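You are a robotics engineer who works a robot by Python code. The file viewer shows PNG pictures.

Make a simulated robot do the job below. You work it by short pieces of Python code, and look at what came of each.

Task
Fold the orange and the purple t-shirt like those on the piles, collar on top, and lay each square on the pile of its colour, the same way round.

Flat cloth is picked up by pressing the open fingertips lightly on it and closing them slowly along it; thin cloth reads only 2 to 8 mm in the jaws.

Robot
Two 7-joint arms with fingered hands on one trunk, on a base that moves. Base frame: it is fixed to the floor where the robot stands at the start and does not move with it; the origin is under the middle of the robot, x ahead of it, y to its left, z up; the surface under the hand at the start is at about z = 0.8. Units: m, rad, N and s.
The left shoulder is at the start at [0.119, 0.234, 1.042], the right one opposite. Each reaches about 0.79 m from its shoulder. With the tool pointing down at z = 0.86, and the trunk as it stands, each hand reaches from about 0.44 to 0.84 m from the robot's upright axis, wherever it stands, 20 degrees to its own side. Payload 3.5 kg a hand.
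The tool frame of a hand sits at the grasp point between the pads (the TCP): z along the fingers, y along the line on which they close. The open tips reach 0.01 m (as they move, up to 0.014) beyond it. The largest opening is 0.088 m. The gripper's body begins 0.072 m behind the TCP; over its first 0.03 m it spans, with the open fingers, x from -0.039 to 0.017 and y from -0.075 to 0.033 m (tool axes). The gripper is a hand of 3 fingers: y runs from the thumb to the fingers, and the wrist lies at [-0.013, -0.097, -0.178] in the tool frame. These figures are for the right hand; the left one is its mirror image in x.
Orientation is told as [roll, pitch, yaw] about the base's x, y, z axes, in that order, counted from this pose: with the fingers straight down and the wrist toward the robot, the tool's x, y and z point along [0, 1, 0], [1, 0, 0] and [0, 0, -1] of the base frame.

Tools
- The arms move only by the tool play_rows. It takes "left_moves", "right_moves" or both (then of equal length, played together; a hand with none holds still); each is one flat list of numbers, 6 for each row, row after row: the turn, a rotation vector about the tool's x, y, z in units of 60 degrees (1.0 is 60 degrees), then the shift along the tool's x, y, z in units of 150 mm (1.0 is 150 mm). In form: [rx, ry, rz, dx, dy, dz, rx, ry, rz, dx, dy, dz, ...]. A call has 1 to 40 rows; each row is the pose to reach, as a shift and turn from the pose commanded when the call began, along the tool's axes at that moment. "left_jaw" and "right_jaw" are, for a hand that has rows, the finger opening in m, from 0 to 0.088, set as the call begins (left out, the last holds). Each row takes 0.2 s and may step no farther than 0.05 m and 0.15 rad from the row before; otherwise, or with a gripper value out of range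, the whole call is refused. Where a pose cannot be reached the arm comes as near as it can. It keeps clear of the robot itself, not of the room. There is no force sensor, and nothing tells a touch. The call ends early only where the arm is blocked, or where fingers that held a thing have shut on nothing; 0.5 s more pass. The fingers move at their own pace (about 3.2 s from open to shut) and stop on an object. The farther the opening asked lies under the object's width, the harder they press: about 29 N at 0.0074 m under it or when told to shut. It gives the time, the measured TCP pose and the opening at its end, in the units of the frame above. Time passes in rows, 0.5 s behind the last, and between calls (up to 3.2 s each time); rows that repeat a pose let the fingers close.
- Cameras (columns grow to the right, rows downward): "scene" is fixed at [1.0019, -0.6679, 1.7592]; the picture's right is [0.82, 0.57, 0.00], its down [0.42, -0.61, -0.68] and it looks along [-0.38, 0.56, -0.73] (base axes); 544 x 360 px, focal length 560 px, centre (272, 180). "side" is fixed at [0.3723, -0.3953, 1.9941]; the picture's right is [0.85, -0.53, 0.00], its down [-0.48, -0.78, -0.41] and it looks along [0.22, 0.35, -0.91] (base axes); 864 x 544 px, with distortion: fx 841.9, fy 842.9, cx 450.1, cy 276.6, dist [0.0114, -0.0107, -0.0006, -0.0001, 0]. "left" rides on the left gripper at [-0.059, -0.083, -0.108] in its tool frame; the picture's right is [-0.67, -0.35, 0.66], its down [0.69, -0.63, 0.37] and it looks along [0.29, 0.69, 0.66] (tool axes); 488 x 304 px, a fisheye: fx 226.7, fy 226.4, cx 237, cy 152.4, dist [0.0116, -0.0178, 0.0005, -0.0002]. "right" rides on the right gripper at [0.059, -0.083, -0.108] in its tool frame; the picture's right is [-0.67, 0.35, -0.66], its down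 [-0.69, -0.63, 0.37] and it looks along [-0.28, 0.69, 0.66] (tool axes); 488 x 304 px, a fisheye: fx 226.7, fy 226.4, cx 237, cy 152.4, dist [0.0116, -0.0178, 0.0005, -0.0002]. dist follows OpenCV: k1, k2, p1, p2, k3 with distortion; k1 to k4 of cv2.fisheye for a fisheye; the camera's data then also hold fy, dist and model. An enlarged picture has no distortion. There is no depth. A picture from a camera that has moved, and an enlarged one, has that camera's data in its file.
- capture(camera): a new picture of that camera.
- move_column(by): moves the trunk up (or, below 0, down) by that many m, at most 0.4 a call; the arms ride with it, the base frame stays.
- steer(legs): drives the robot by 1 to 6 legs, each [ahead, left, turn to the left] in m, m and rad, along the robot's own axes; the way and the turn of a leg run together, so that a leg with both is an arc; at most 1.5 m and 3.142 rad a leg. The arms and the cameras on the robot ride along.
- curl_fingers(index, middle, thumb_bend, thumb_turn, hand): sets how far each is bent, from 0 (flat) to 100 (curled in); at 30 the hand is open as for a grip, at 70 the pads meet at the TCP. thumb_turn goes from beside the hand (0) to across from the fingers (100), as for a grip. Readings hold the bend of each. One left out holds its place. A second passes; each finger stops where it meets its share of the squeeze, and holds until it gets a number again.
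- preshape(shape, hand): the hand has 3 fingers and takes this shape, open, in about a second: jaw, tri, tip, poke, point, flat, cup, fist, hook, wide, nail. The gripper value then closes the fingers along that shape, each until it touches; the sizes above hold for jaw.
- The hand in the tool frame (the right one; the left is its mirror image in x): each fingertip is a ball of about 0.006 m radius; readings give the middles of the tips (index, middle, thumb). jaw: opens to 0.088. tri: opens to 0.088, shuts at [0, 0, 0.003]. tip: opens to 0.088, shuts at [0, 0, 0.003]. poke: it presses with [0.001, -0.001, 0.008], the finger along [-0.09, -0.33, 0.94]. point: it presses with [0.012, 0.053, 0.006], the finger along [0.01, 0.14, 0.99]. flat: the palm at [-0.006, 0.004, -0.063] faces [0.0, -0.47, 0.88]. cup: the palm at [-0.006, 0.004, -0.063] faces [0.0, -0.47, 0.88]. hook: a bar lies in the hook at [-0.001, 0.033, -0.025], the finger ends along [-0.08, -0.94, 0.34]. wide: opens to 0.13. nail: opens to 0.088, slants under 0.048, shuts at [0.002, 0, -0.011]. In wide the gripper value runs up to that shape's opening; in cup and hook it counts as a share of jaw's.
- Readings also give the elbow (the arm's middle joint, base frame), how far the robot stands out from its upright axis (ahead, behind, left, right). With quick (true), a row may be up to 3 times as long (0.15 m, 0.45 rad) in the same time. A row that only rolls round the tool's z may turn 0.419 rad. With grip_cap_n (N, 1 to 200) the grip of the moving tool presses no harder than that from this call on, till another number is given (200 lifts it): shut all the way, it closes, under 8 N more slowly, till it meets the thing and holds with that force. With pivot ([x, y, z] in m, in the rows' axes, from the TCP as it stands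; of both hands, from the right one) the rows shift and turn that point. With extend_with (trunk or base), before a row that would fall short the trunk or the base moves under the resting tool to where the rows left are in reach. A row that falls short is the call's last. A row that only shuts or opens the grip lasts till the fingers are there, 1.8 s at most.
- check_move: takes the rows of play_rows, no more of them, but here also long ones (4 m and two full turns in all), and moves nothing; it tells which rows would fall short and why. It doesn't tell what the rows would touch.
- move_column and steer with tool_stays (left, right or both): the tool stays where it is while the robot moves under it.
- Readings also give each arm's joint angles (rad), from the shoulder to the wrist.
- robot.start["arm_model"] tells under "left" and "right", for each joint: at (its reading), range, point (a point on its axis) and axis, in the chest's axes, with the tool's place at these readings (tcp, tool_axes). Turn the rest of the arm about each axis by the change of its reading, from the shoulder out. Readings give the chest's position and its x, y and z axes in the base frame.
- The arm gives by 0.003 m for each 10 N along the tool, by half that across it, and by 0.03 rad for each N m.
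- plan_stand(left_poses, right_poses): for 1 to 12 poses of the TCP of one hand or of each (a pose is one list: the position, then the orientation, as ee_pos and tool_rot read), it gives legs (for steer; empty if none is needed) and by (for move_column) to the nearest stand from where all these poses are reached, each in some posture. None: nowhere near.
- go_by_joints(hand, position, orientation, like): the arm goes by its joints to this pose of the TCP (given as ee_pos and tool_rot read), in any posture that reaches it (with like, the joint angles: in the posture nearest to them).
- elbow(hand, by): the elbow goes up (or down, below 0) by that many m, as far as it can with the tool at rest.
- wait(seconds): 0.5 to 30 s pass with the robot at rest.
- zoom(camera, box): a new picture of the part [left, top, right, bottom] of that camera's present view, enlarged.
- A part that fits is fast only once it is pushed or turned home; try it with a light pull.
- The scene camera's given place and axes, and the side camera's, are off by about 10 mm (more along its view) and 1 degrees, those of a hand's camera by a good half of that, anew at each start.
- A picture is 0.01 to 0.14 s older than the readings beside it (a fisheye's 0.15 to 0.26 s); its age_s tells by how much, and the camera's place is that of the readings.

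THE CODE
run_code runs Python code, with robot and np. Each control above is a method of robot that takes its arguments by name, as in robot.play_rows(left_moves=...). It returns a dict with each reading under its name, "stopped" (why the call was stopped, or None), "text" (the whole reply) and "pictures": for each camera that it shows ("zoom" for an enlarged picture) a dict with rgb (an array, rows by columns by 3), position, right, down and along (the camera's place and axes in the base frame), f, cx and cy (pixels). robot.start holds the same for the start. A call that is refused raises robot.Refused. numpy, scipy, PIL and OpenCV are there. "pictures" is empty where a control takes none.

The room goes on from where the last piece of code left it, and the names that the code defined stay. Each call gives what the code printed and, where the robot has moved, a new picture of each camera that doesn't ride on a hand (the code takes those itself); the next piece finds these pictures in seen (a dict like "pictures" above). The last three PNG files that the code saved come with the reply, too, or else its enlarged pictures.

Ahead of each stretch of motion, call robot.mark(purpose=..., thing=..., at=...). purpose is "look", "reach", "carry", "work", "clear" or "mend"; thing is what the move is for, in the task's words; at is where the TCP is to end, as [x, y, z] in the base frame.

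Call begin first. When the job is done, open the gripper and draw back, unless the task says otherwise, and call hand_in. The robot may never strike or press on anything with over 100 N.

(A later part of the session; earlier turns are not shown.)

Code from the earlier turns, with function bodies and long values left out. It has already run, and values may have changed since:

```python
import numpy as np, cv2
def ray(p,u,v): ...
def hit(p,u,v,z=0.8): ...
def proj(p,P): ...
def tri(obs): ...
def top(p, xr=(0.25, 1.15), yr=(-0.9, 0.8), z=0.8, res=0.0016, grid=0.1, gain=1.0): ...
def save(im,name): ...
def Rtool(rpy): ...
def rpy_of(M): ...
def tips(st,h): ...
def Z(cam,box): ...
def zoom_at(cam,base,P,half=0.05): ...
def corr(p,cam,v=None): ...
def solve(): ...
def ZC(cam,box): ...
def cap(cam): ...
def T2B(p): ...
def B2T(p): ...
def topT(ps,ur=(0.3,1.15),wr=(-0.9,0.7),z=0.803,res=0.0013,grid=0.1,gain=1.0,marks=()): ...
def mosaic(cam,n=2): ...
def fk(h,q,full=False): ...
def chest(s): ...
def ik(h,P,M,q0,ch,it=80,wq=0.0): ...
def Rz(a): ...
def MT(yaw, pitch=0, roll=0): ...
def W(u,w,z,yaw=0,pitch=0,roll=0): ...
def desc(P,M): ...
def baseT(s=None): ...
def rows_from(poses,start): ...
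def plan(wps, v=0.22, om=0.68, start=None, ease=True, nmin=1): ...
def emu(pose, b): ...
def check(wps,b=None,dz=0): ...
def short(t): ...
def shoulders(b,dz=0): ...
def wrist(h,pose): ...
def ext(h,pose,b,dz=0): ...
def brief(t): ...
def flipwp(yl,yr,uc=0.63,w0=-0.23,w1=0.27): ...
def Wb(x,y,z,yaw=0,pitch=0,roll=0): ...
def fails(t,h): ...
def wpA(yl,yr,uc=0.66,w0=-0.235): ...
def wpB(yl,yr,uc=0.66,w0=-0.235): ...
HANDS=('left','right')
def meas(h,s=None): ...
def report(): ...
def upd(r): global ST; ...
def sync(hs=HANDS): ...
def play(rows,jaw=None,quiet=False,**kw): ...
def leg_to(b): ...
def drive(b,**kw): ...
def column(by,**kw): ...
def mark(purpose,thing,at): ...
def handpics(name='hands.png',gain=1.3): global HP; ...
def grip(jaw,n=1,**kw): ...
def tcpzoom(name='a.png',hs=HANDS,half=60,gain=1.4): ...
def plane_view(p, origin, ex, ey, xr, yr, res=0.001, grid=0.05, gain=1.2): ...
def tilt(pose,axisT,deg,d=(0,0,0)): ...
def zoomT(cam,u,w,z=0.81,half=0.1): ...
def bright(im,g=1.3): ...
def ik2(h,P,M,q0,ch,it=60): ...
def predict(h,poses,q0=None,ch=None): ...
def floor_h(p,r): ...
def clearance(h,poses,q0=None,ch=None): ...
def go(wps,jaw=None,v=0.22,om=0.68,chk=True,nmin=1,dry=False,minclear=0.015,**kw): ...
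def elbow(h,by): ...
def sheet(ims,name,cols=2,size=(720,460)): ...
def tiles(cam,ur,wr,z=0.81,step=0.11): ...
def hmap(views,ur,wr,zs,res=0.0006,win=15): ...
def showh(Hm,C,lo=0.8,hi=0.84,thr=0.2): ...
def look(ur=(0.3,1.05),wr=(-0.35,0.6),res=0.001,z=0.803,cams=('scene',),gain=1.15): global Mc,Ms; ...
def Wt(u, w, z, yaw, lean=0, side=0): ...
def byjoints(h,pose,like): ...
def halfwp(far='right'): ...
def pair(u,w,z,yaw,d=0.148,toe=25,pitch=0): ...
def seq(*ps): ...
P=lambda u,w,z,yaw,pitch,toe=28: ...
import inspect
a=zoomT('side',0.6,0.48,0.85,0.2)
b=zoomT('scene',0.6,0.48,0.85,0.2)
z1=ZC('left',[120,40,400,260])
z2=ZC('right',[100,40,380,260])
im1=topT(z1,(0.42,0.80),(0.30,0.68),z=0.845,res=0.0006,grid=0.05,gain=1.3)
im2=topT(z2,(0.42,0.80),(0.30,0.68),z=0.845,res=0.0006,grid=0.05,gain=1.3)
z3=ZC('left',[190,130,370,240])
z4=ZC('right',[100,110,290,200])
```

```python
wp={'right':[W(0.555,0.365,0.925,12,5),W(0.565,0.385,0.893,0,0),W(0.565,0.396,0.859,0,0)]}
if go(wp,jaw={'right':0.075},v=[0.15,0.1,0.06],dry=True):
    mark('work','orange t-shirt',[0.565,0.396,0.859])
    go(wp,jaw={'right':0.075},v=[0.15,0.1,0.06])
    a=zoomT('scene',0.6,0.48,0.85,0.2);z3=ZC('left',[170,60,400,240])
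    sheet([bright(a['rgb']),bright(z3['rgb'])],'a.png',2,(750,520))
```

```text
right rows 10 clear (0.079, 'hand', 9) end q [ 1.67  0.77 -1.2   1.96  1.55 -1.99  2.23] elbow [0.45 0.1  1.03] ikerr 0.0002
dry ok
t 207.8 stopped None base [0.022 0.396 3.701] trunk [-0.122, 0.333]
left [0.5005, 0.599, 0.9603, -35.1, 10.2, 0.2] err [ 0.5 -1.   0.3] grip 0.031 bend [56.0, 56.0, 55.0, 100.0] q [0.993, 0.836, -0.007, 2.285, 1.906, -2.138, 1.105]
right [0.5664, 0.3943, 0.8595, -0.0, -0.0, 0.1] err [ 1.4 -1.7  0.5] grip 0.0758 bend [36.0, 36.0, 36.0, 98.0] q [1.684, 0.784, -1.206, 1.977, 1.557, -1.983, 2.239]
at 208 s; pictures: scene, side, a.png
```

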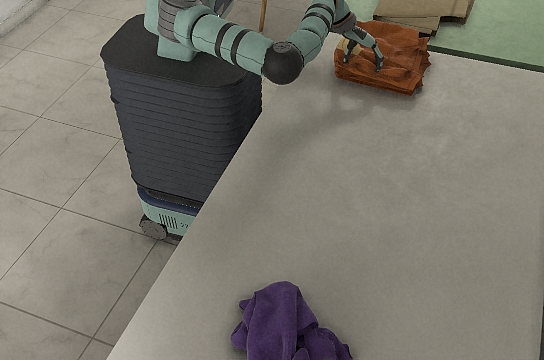

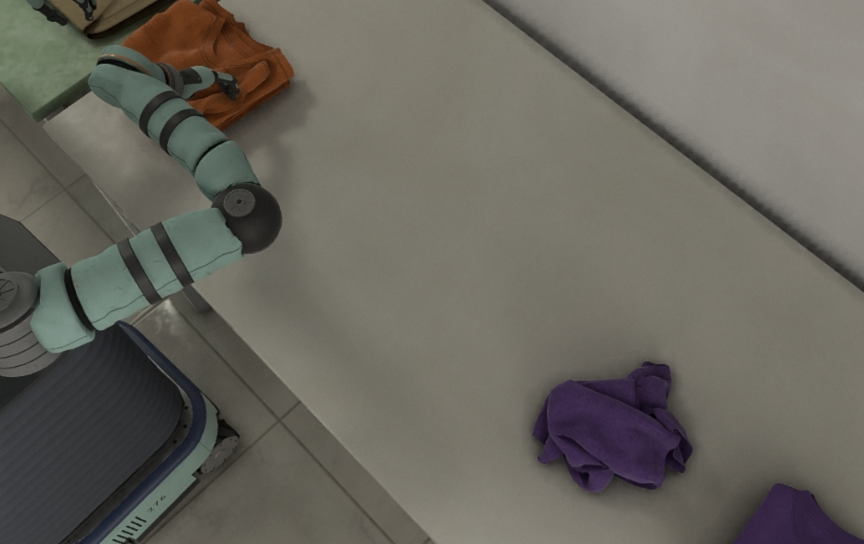

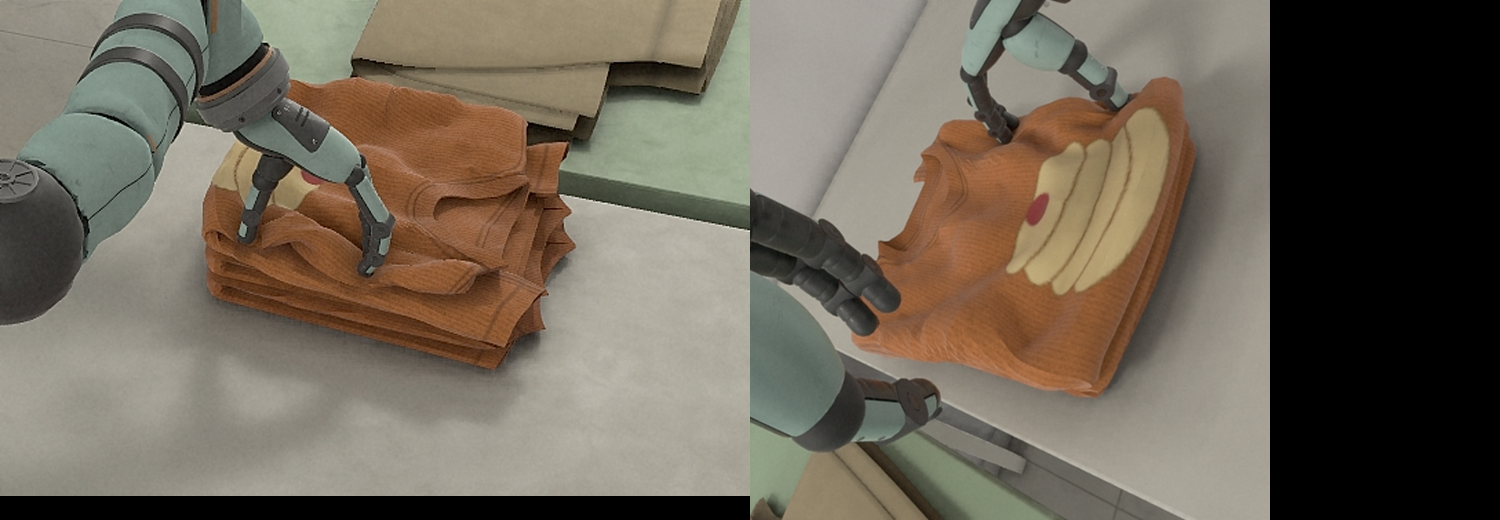

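```python
a=zoomT('side',0.66,-0.41,0.83,0.155);b=ZC('scene',[215,270,365,360])
save(cv2.resize((255*(a['rgb']/255.)**(1/1.7)).astype(np.uint8),None,fx=1.4,fy=1.4,interpolation=cv2.INTER_CUBIC),'a.png')
save(cv2.resize((255*(b['rgb']/255.)**(1/1.7)).astype(np.uint8),None,fx=1.8,fy=1.8,interpolation=cv2.INTER_CUBIC),'b.png')
im1=topT(a,(0.48,0.84),(-0.58,-0.24),z=0.82,res=0.0005,grid=0.05,gain=1.7);im2=topT(b,(0.48,0.84),(-0.58,-0.24),z=0.82,res=0.0005,grid=0.05,gain=1.7)
save(np.hstack([im1,im2]),'c.png')
```

```text
at 208 s; pictures: a.png, b.png, c.png
```

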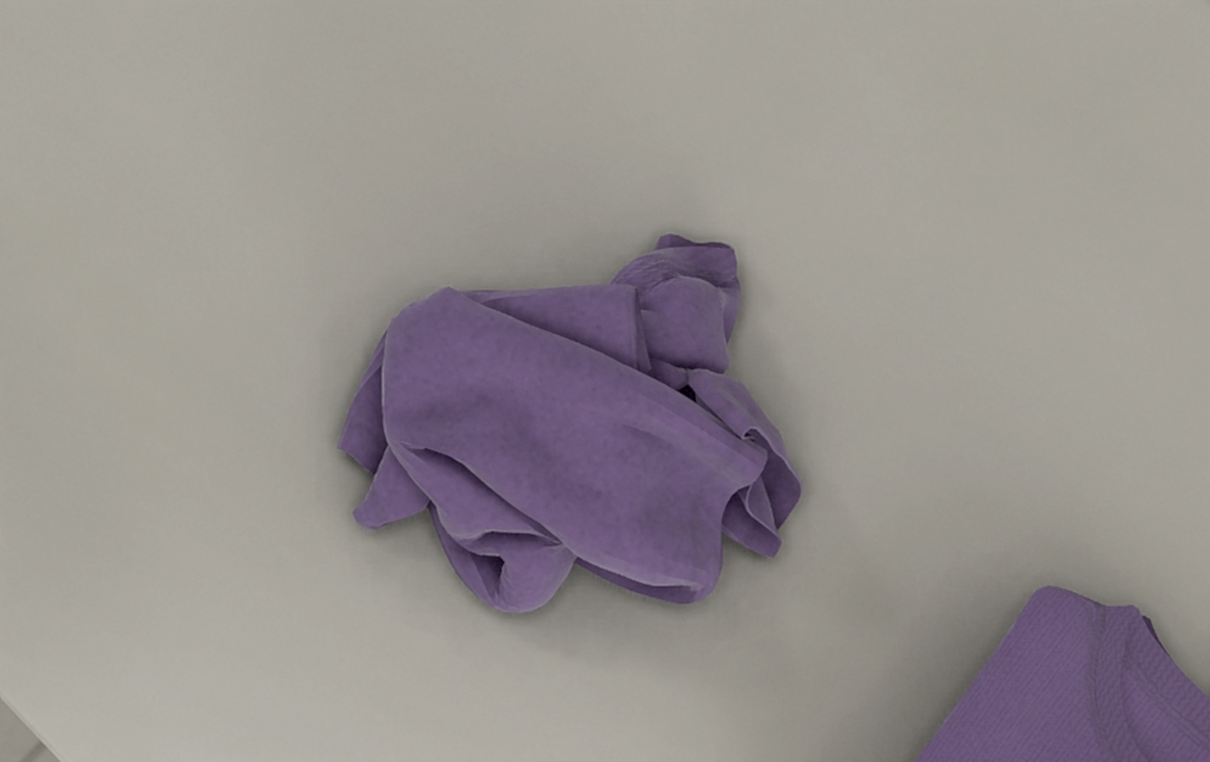

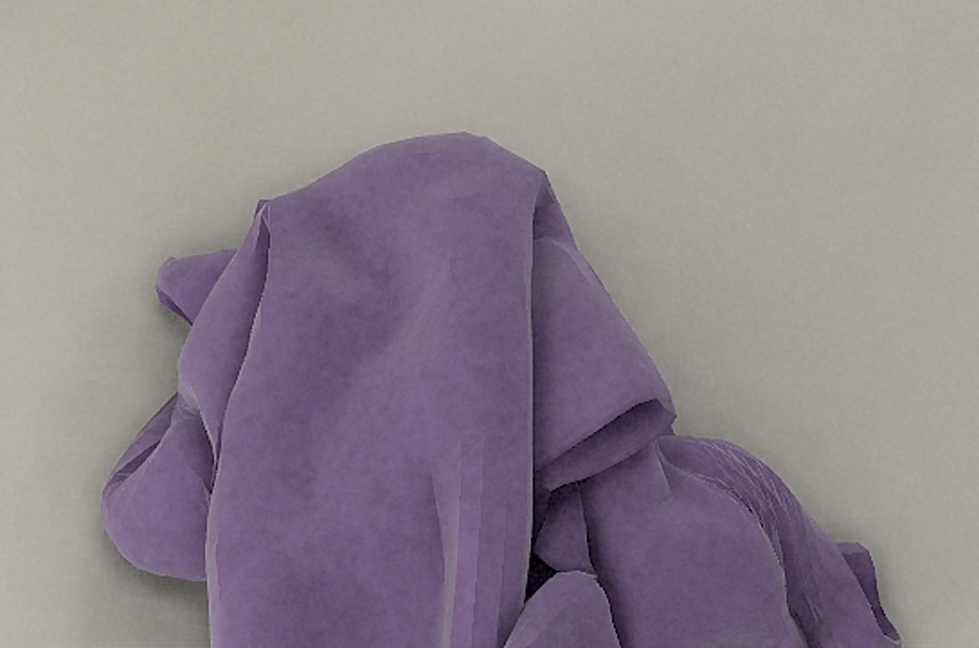

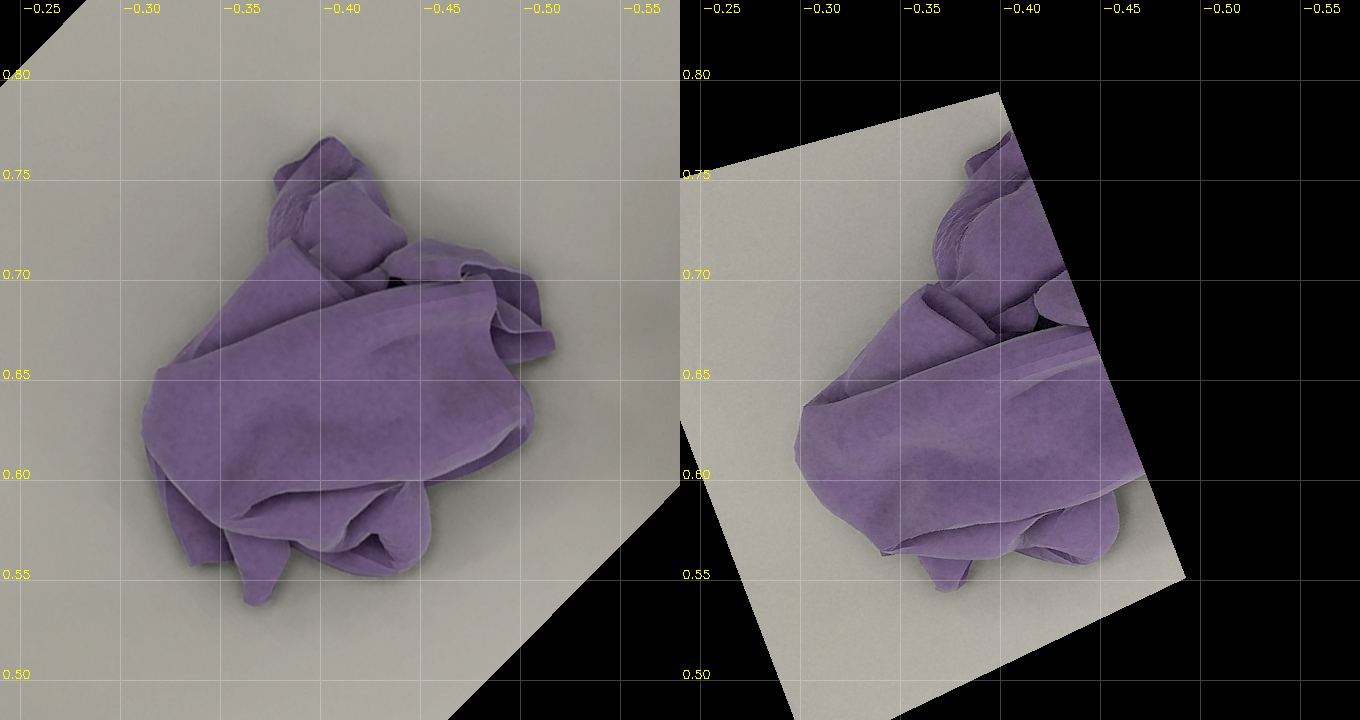

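```python
def enh(im,lo=1,hi=99.5,cl=2.5):
    lab=cv2.cvtColor(im,cv2.COLOR_RGB2LAB);L=lab[...,0]
    lab[...,0]=cv2.createCLAHE(clipLimit=cl,tileGridSize=(3,3)).apply(L)
    return bright(cv2.cvtColor(lab,cv2.COLOR_LAB2RGB))
zs=[ZC('side',bx) for bx in ([525,370,625,433],[600,355,700,418],[530,432,630,495],[600,425,700,488])]
sheet([enh(z['rgb']) for z in zs],'a.png',2,(800,504))
```

```text
at 208 s; pictures: a.png
```

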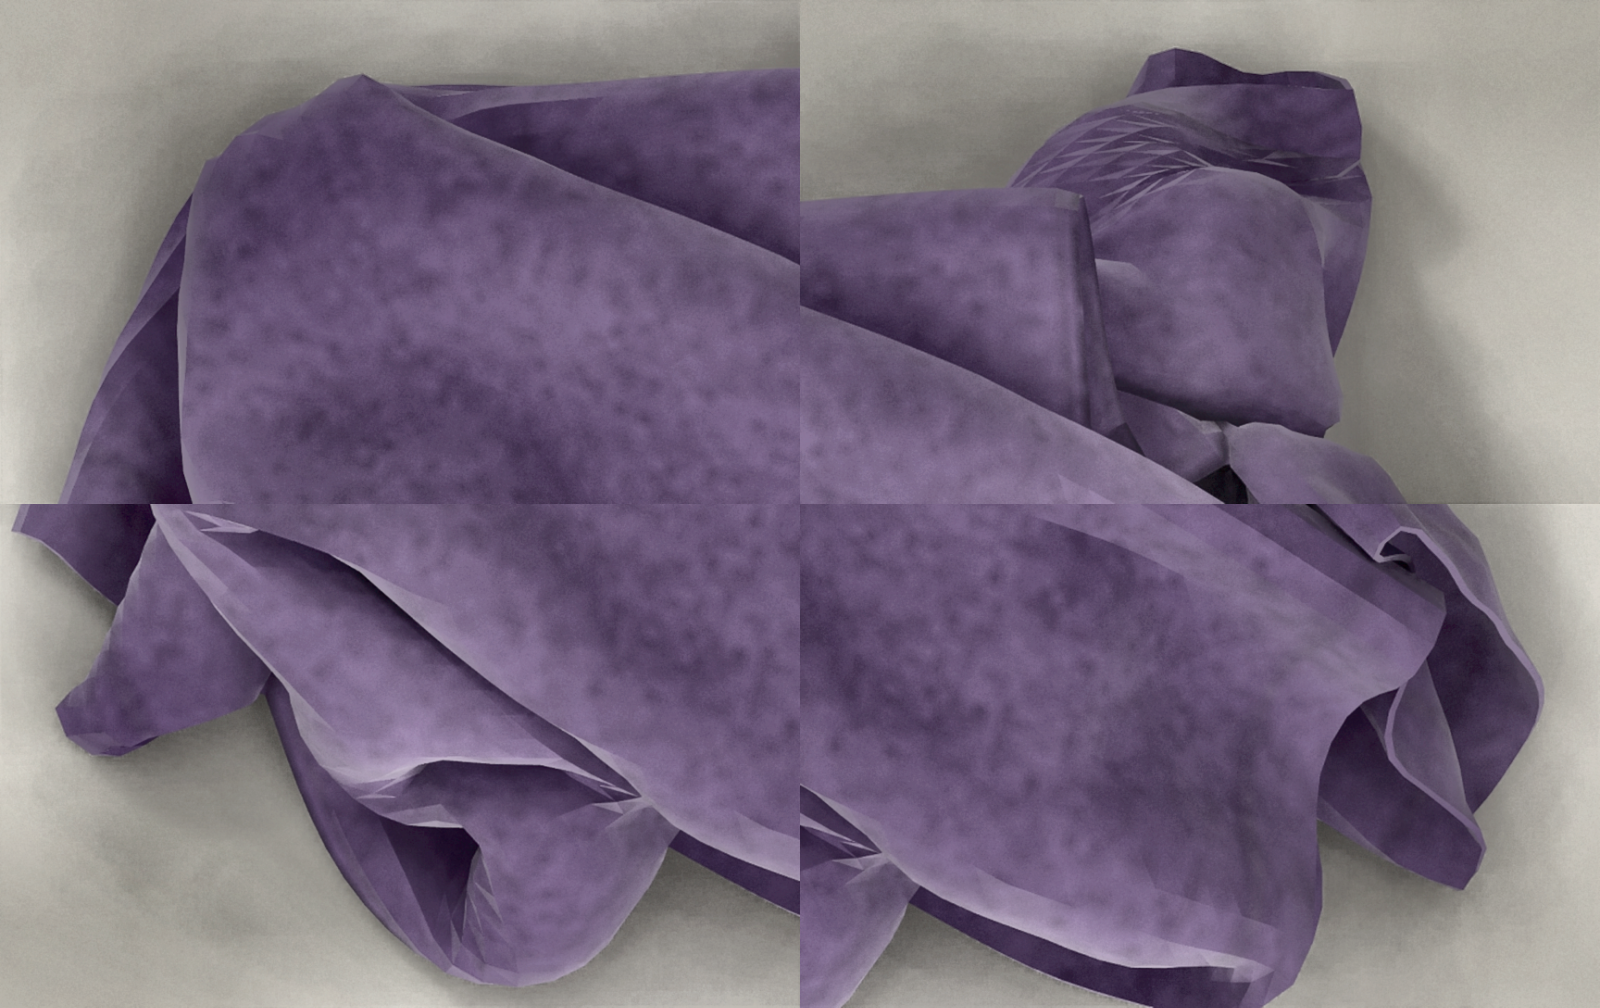

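```python
sp=robot.start['pictures']
print(sp.keys())
sheet([bright(sp[k]['rgb']) for k in sp],'a.png',2,(800,504))
print(robot.start['text'][:1500])
```

```text
dict_keys(['scene', 'right', 'left', 'side'])
clock: 0.0
left_ee_pos: [0.5015, 0.2499, 1.0772]
left_tool_rot: [0.0, 0.002, 0.0]
left_grip_width: 0.0877
left_shape: jaw
left_bend: [30.0, 30.0, 30.0, 97.0]
left_fingertips: [[-0.005, 0.0491, 0.0016], [0.0095, 0.0499, 0.003], [-0.0003, -0.0497, 0.0011]]
left_joint angles: [1.747, 1.497, -0.707, 2.047, 2.218, -2.063, 1.674]
left_elbow: [0.271, 0.482, 1.125]
right_ee_pos: [0.5607, -0.1527, 1.1091]
right_tool_rot: [0.0, 0.002, 0.0]
right_grip_width: 0.0877
right_shape: jaw
right_bend: [30.0, 30.0, 30.0, 97.0]
right_fingertips: [[0.0053, 0.0485, 0.002], [-0.0091, 0.0496, 0.0033], [-0.0001, -0.0496, 0.0008]]
right_joint angles: [2.374, 1.225, -1.44, 1.751, -2.087, 1.765, -2.63]
right_elbow: [0.31, -0.399, 1.214]
trunk travel left (down, up): [-0.123, 0.331]
robot x, y, heading: [-0.0014, -0.0002, 0.001]
stands out: [0.62, 0.24, 0.55, 0.47]
chest position: [0.0603, 0.0004, 1.0361]
chest axes: [[0.9575, -0.0001, -0.2886], [0.0, 1.0, -0.0004], [0.2886, 0.0004, 0.9575]]
at 208 s; pictures: a.png
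```

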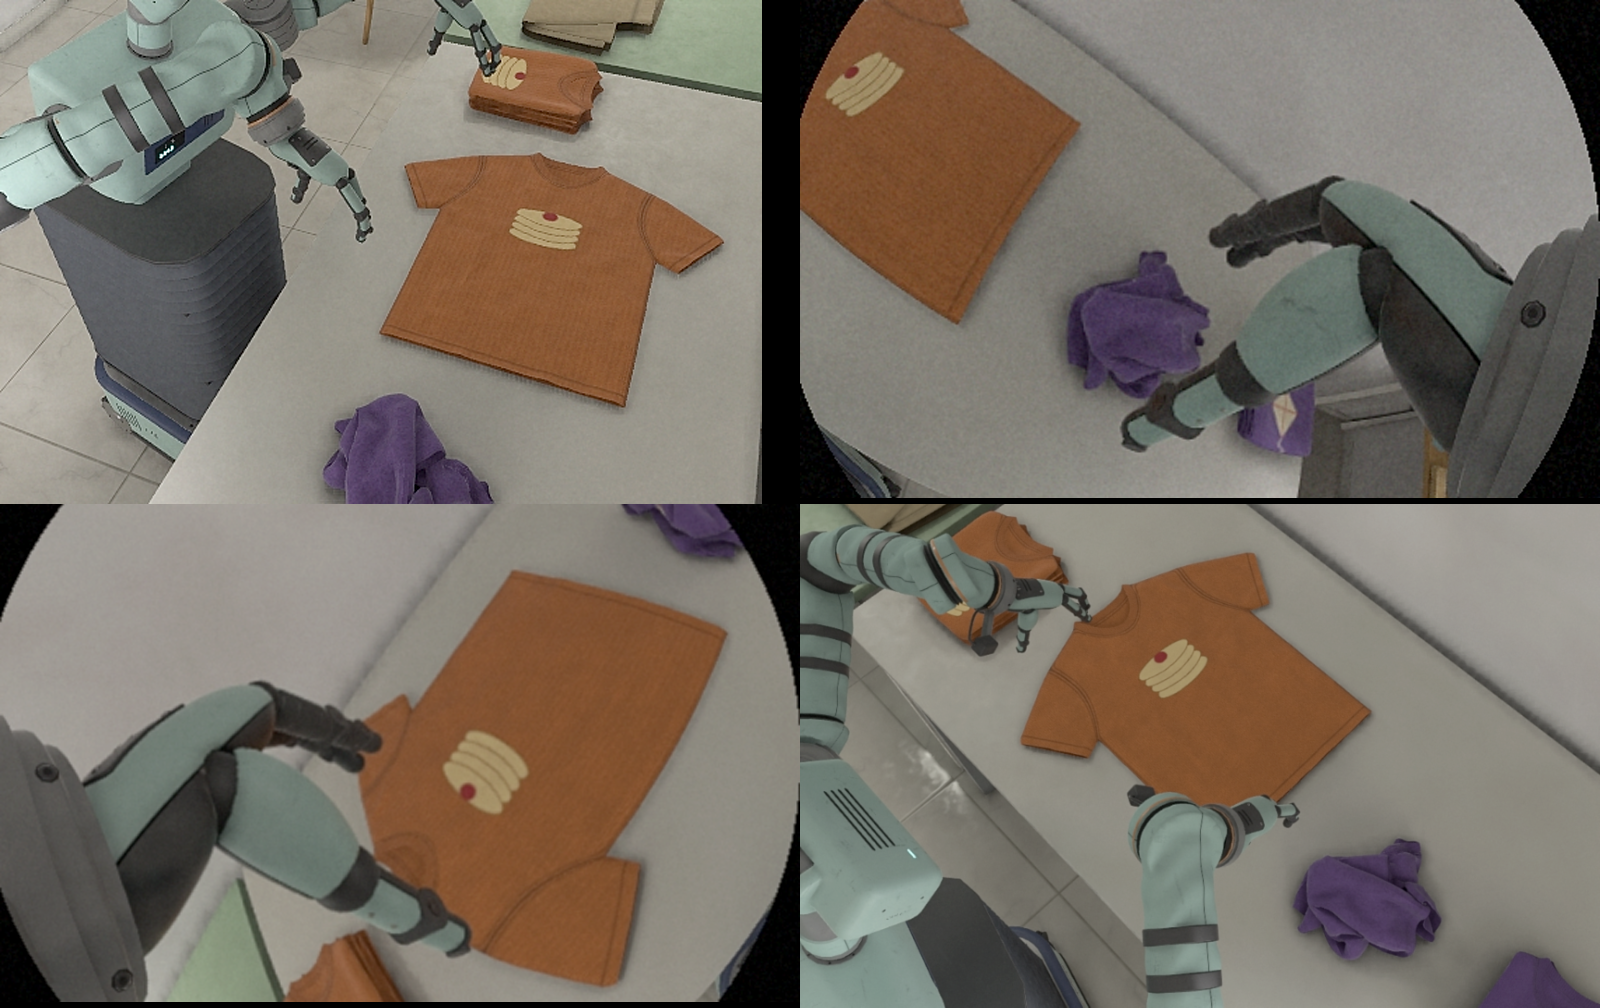

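```python
wp={'right':[W(0.565,0.392,0.90,0,0),W(0.52,0.27,0.98,30,10)]}
mark('clear','orange t-shirt',[0.52,0.27,0.98])
if go(wp,v=[0.12,0.22]):
    a=zoomT('side',0.6,0.48,0.85,0.2);b=zoomT('scene',0.6,0.48,0.85,0.2);z3=ZC('left',[170,60,400,240]);z4=ZC('right',[90,20,320,200])
    sheet([bright(x['rgb']) for x in (a,b,z3,z4)],'a.png',2,(750,480))
```

```text
t 210.1 stopped None base [0.022 0.396 3.701] trunk [-0.122, 0.333]
left [0.5009, 0.5985, 0.96, -35.1, 10.1, 0.2] err [ 0.9 -1.5  0. ] grip 0.031 bend [56.0, 56.0, 55.0, 100.0] q [0.991, 0.834, -0.007, 2.281, 1.902, -2.138, 1.101]
right [0.5211, 0.2677, 0.9798, 30.1, 10.1, 0.0] err [ 1.1 -2.3 -0.2] grip 0.0755 bend [36.0, 36.0, 36.0, 98.0] q [1.367, 1.419, -0.586, 2.347, 1.721, -1.503, 1.304]
at 210 s; pictures: scene, side, a.png
```

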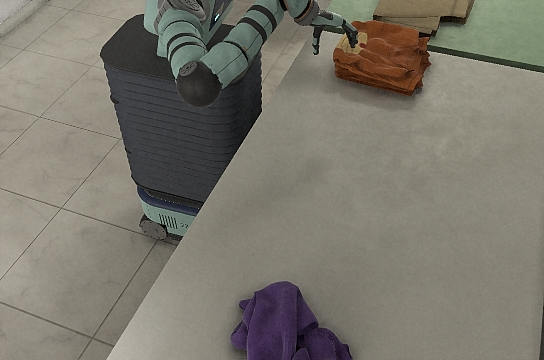

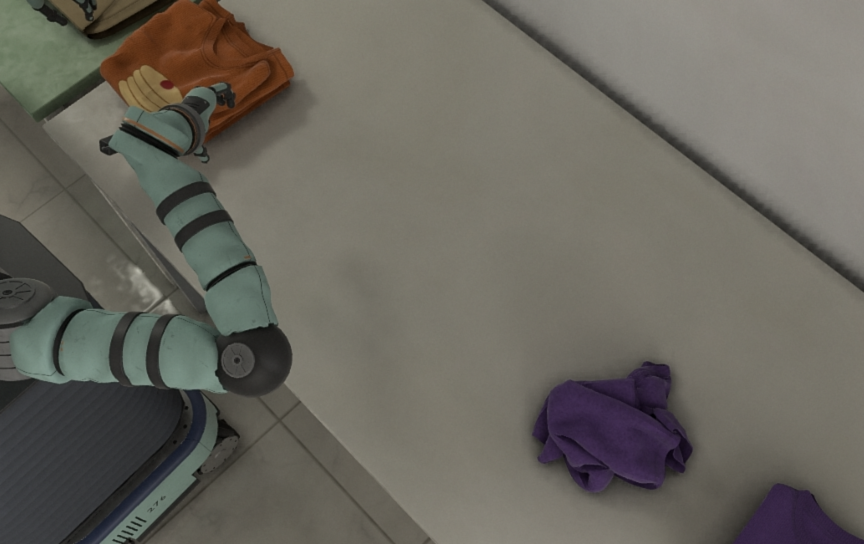

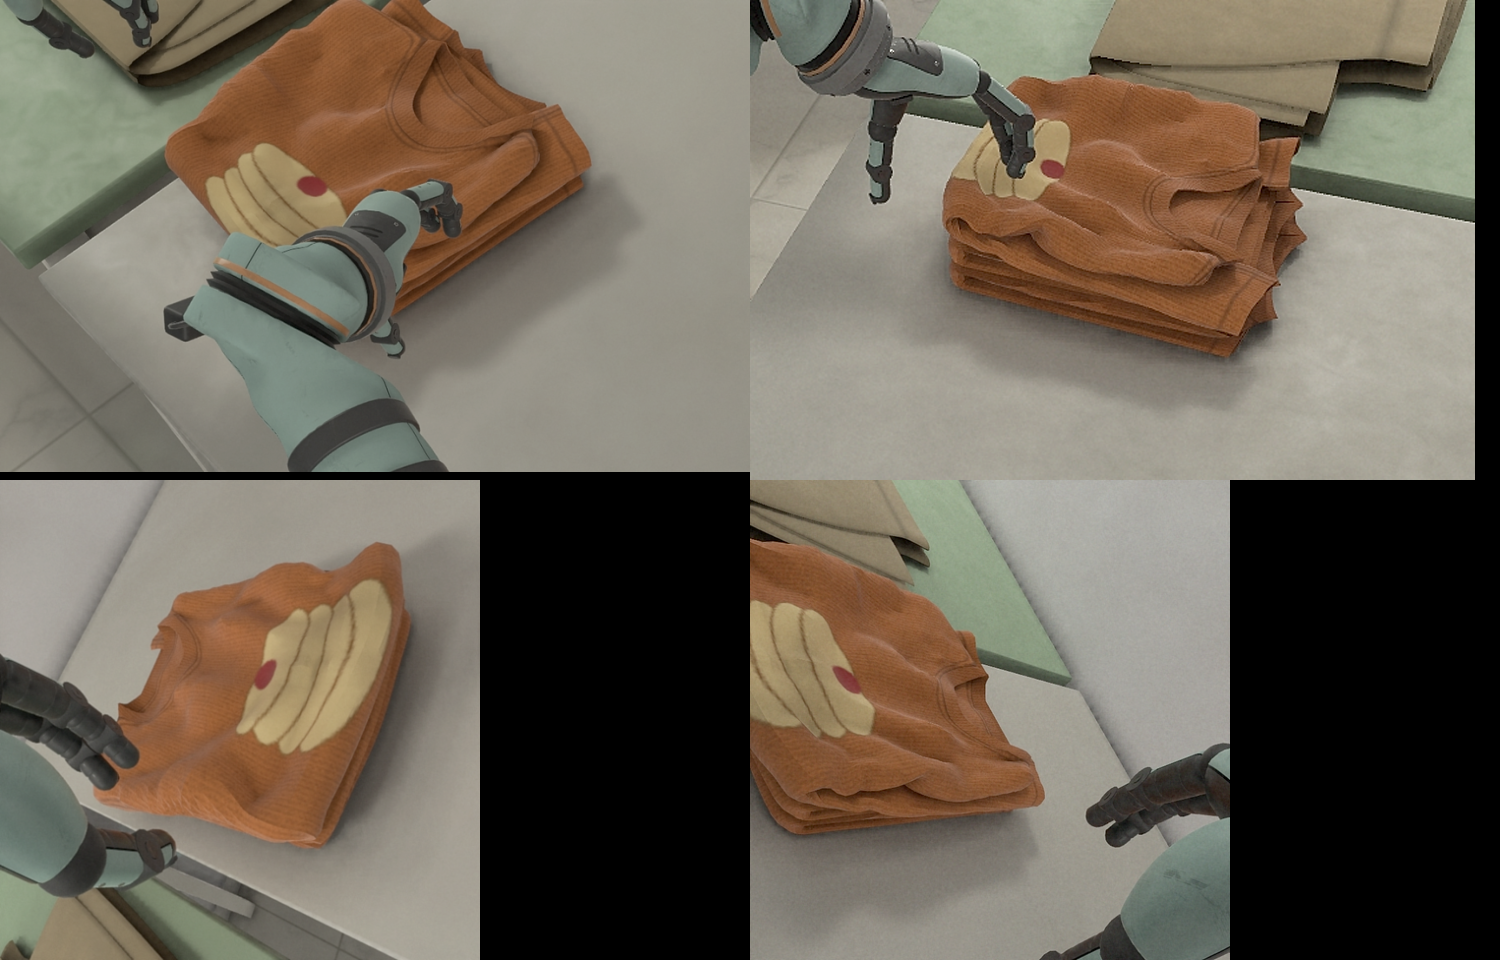

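```python
report()
mark('reach','purple t-shirt',[0.52,-0.45,0.98])
drive((0.04,-0.30,0))
handpics()
print([B2T(HP[h]['position']).round(3) for h in HANDS])
```

```text
t 210.1 stopped None base [0.022 0.396 3.701] trunk [-0.122, 0.333]
left [0.5009, 0.5985, 0.96, -35.1, 10.1, 0.2] err [ 0.9 -1.5  0. ] grip 0.031 bend [56.0, 56.0, 55.0, 100.0] q [0.991, 0.834, -0.007, 2.281, 1.902, -2.138, 1.101]
right [0.5211, 0.2677, 0.9798, 30.1, 10.1, 0.0] err [ 1.1 -2.3 -0.2] grip 0.0755 bend [36.0, 36.0, 36.0, 98.0] q [1.367, 1.419, -0.586, 2.347, 1.721, -1.503, 1.304]
t 214.1 stopped None base [ 0.041 -0.295 -0.539] trunk [-0.122, 0.333]
left [0.53, -0.1272, 0.96, -39.0, 10.2, 0.2] err [0. 0. 0.] grip 0.031 bend [56.0, 56.0, 55.0, 100.0] q [0.991, 0.834, -0.007, 2.283, 1.902, -2.138, 1.103]
right [0.5278, -0.4581, 0.9801, 26.1, 10.0, -0.1] err [0. 0. 0.] grip 0.0755 bend [36.0, 36.0, 36.0, 98.0] q [1.37, 1.419, -0.588, 2.347, 1.721, -1.504, 1.309]
[array([ 0.416, -0.111,  1.051]), array([ 0.412, -0.447,  1.07 ])]
at 214 s; pictures: scene, side, hands.png
```

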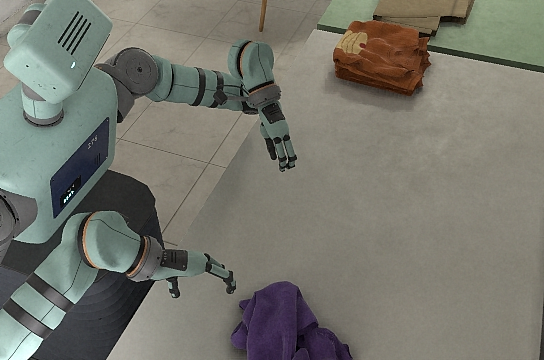

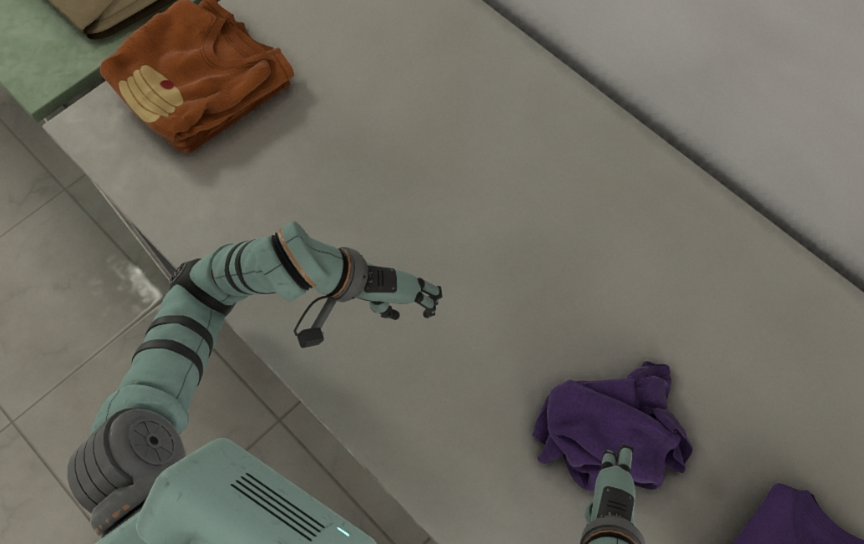

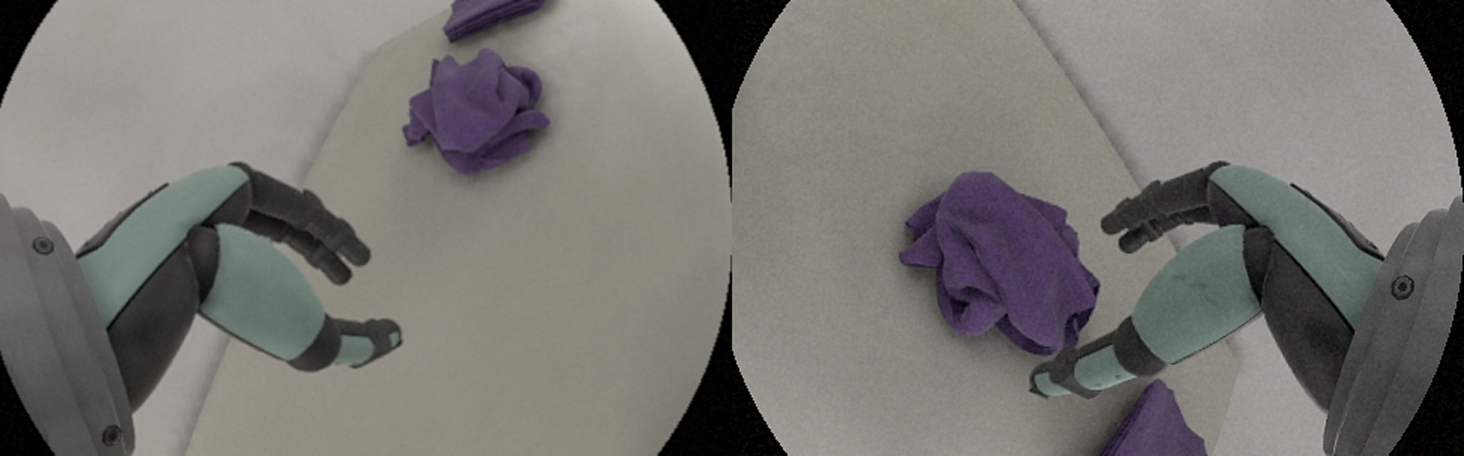

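```python
z1=ZC('left',[262,22,376,122]);z2=ZC('right',[105,105,255,245])
print(z1['rgb'].shape,z2['rgb'].shape)
sheet([enh(z1['rgb'],cl=1.5),enh(z2['rgb'],cl=1.5)],'a.png',2,(800,750))
z3=ZC('left',[285,0,375,45]);z4=ZC('right',[235,245,330,304])
sheet([enh(z3['rgb'],cl=1.5),enh(z4['rgb'],cl=1.5)],'b.png',2,(700,500))
```

```text
(488, 488, 3) (488, 488, 3)
at 214 s; pictures: a.png, b.png
```

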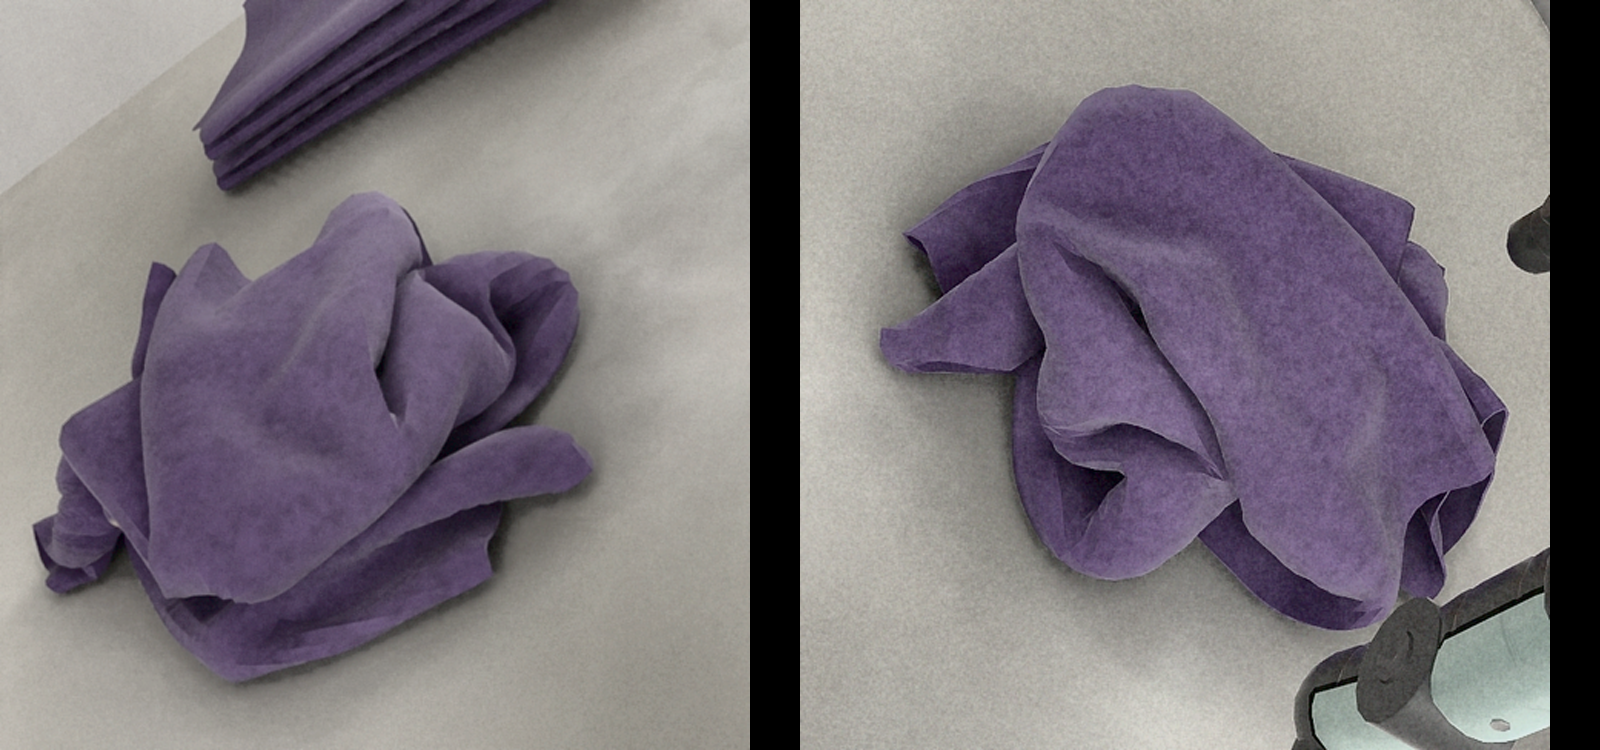

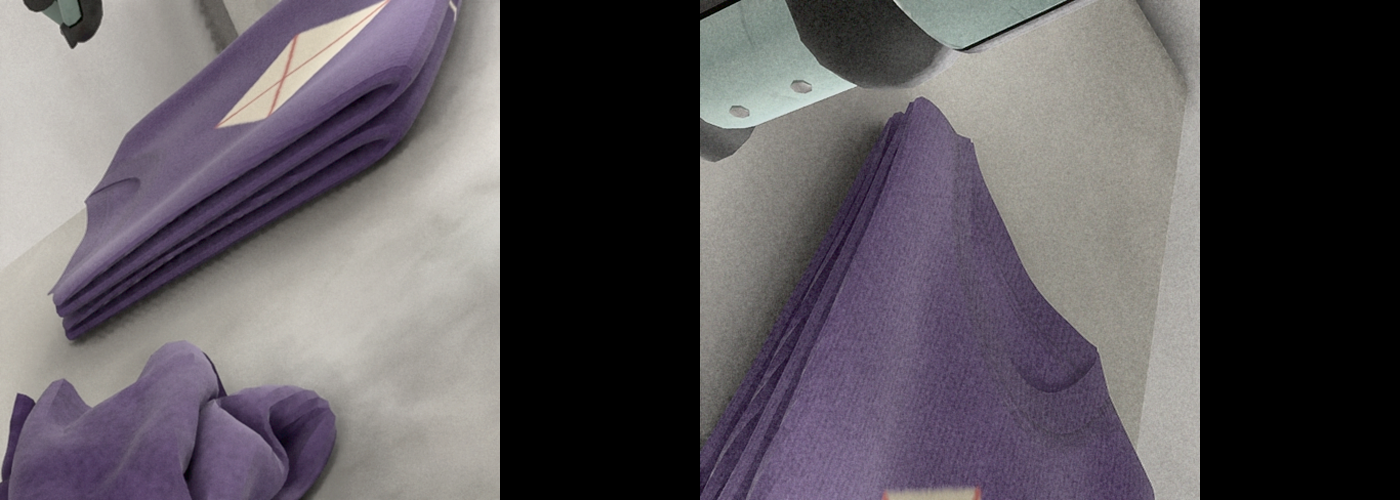

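```python
zs=[ZC('left',[264,80,300,116]),ZC('left',[320,70,368,118]),ZC('right',[112,128,160,180]),ZC('right',[205,185,255,238])]
sheet([enh(z['rgb'],cl=2) for z in zs],'a.png',2,(640,600))
```

```text
at 214 s; pictures: a.png
```

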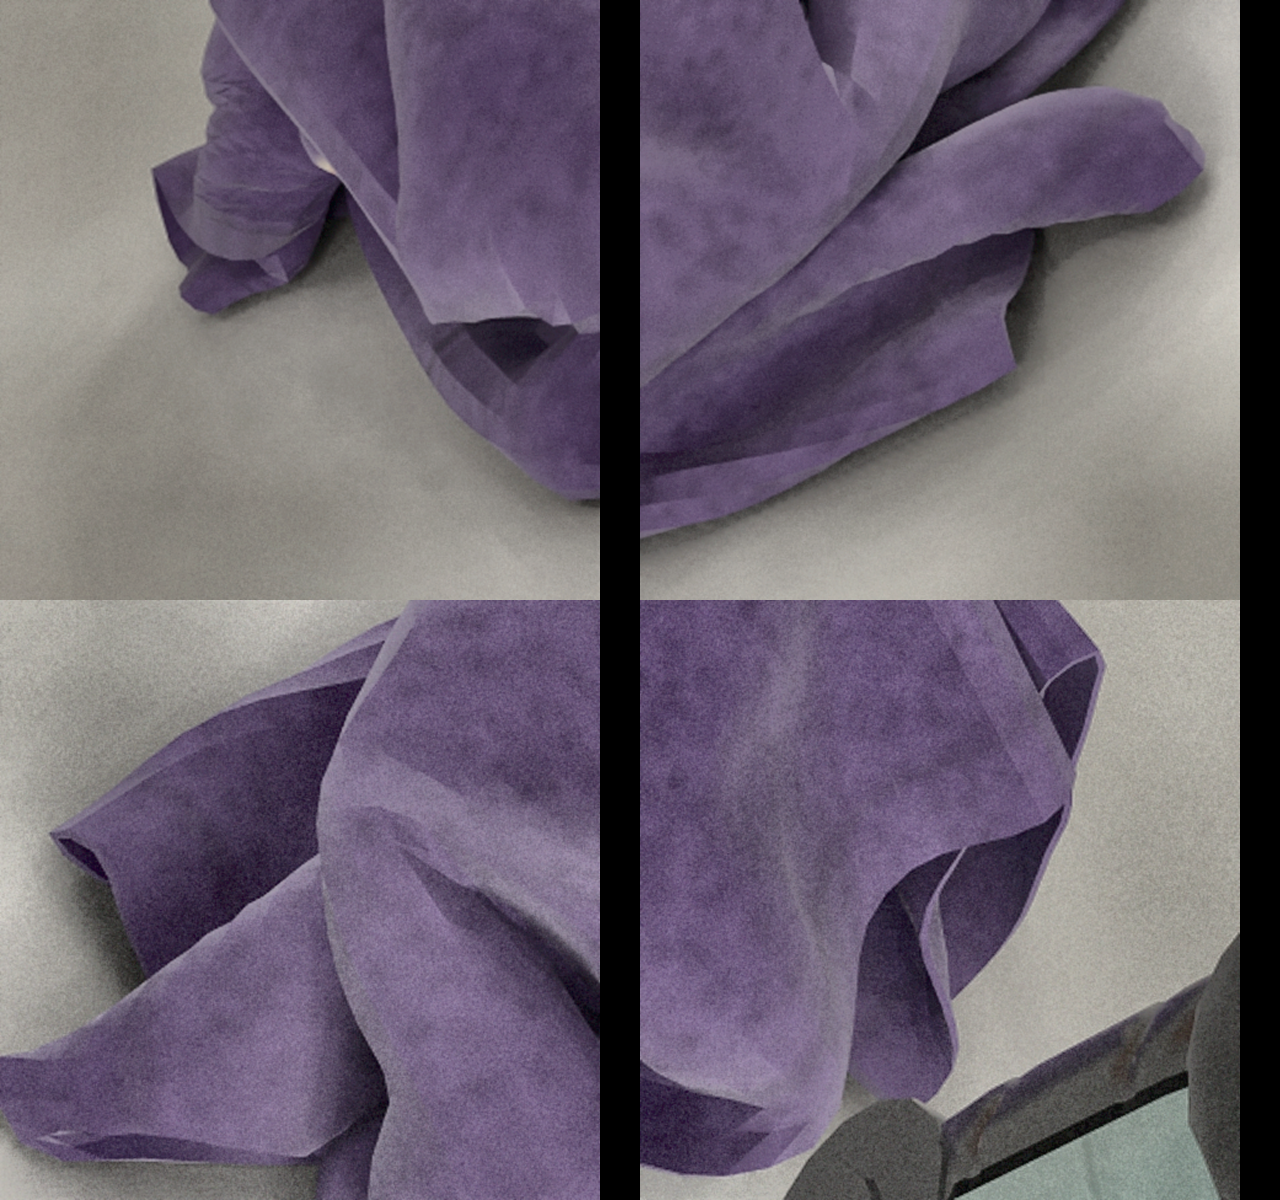

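```python
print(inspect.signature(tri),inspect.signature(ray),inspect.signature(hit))
def tri2(*obs):
    A=np.zeros((3,3));b=np.zeros(3);L=[]
    for p,(x,y) in obs:
        d=p['along']+p['right']*(x-p['cx'])/p['f']+p['down']*(y-p['cy'])/p.get('fy',p['f']);d/=np.linalg.norm(d)
        Mx=np.eye(3)-np.outer(d,d);A+=Mx;b+=Mx@p['position'];L.append((Mx,p['position']))
    X=np.linalg.solve(A,b);return B2T(X).round(4),round(max(np.linalg.norm(Mx@(X-c)) for Mx,c in L),4)
k=488/600;k2=488/750
print('corner',tri2((zs[2],(52*k,233*k)),(zs[1],(373*k,368*k))))
print('tip',tri2((z2,(82*k2,350*k2)),(z1,(590*k2,465*k2))))
print('fold corner far',tri2((z2,(613*k2,205*k2)),(z1,(65*k2,425*k2))))
print('top right corner',tri2((z2,(690*k2,470*k2)),(z1,(213*k2,245*k2))))
print('crease',tri2((z2,(420*k2,482*k2)),(z1,(420*k2,270*k2))))
print('crease2',tri2((z2,(262*k2,250*k2)),(z1,(397*k2,425*k2))))
```

```text
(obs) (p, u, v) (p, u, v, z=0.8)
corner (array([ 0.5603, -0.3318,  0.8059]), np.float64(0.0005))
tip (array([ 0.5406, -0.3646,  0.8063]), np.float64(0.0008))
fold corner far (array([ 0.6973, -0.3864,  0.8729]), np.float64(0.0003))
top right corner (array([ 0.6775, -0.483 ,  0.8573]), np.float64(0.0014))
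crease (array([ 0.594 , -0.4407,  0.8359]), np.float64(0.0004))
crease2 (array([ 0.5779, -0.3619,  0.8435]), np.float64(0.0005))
at 214 s; pictures: none, as the robot has not moved
```

```python
def samp(p,P):
    uv=proj(p,P).astype(np.float32);g=p['_g'] if '_g' in p else p.setdefault('_g',p['rgb'].astype(np.float32).mean(2))
    return cv2.remap(g,uv[...,0],uv[...,1],cv2.INTER_LINEAR,borderValue=0)
def sweep(views,ur,wr,zr=(0.80,0.90),res=0.001,dz=0.001,win=5,hp=4):
    xs=np.arange(ur[1],ur[0],-res);ys=np.arange(wr[1],wr[0],-res);X,Y=np.meshgrid(xs,ys,indexing='ij');Z=np.arange(zr[0],zr[1],dz);S=[]
    G=lambda a,s:cv2.GaussianBlur(a,(0,0),s)
    for z in Z:
        Pp=T2B(np.stack([X,Y,np.full_like(X,z)],-1));I=[]
        for v in views:
            a=np.log(G(samp(v,Pp),0.9)+8);a=a-G(a,hp);a=a/np.sqrt(G(a*a,win)+1e-5);I.append(a)
        s=0
        for i in range(len(I)):
            for j in range(i): s=s+G(I[i]*I[j],win)
        S.append(s/(len(I)*(len(I)-1)/2))
    S=np.array(S);return xs,ys,Z[S.argmax(0)],S.max(0)
zside=a0=zoomT('side',0.66,-0.41,0.83,0.155)
xs,ys,Hh,Sc=sweep([z1,z2,zside],(0.52,0.79),(-0.54,-0.29))
def hshow(xs,ys,Hh,Sc,view,lo=0.8,hi=0.89,th=0.25,sc=3):
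    X,Y=np.meshgrid(xs,ys,indexing='ij');c=cv2.applyColorMap(np.clip((Hh-lo)/(hi-lo)*255,0,255).astype(np.uint8),cv2.COLORMAP_JET)[...,::-1].copy();c[Sc<th]=0
    uv=proj(view,T2B(np.stack([X,Y,Hh],-1))).astype(np.float32);t=bright(cv2.remap(view['rgb'],uv[...,0],uv[...,1],cv2.INTER_LINEAR))
    out=[]
    for im in (c,t):
        im=cv2.resize(im,None,fx=sc,fy=sc,interpolation=cv2.INTER_NEAREST);res=abs(xs[1]-xs[0])/sc
        for x in np.arange(np.ceil(xs[-1]/0.05)*0.05,xs[0],0.05):
            r=int((xs[0]-x)/res);cv2.line(im,(0,r),(im.shape[1],r),(255,255,255),1);cv2.putText(im,f'{x:.2f}',(2,r-2),0,0.45,(255,255,0),1)
        for y in np.arange(np.ceil(ys[-1]/0.05)*0.05,ys[0],0.05):
            r=int((ys[0]-y)/res);cv2.line(im,(r,0),(r,im.shape[0]),(255,255,255),1);cv2.putText(im,f'{y:.2f}',(r+2,12),0,0.45,(255,255,0),1)
        out.append(im)
    return np.hstack(out)
save(hshow(xs,ys,Hh,Sc,zside),'a.png')
for u in np.arange(0.71,0.60,-0.01):
    i=np.abs(xs-u).argmin();print(f'{u:.2f}',[(int(round((Hh[i,j]-0.8)*1000)) if Sc[i,j]>0.25 else None) for j in [np.abs(ys-w).argmin() for w in np.arange(-0.40,-0.521,-0.015)]])
```

```text
0.71 [None, None, None, None, None, 12, 1, 2, None]
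0.70 [22, None, None, None, 20, None, 42, None, None]
0.69 [None, None, None, 64, None, None, 32, None, 18]
0.68 [None, 67, 66, 65, None, None, None, None, None]
0.67 [70, 69, None, None, None, None, 20, 21, None]
0.66 [72, None, 65, 70, 27, None, 24, 87, None]
0.65 [55, 69, 63, 72, 27, None, None, None, 71]
0.64 [31, 71, None, None, None, None, None, 52, 80]
0.63 [None, None, None, 57, None, 94, 78, None, None]
0.62 [59, 57, None, None, 55, None, 6, None, None]
0.61 [61, None, None, 84, 54, 88, 7, 85, None]
at 214 s; pictures: a.png
```

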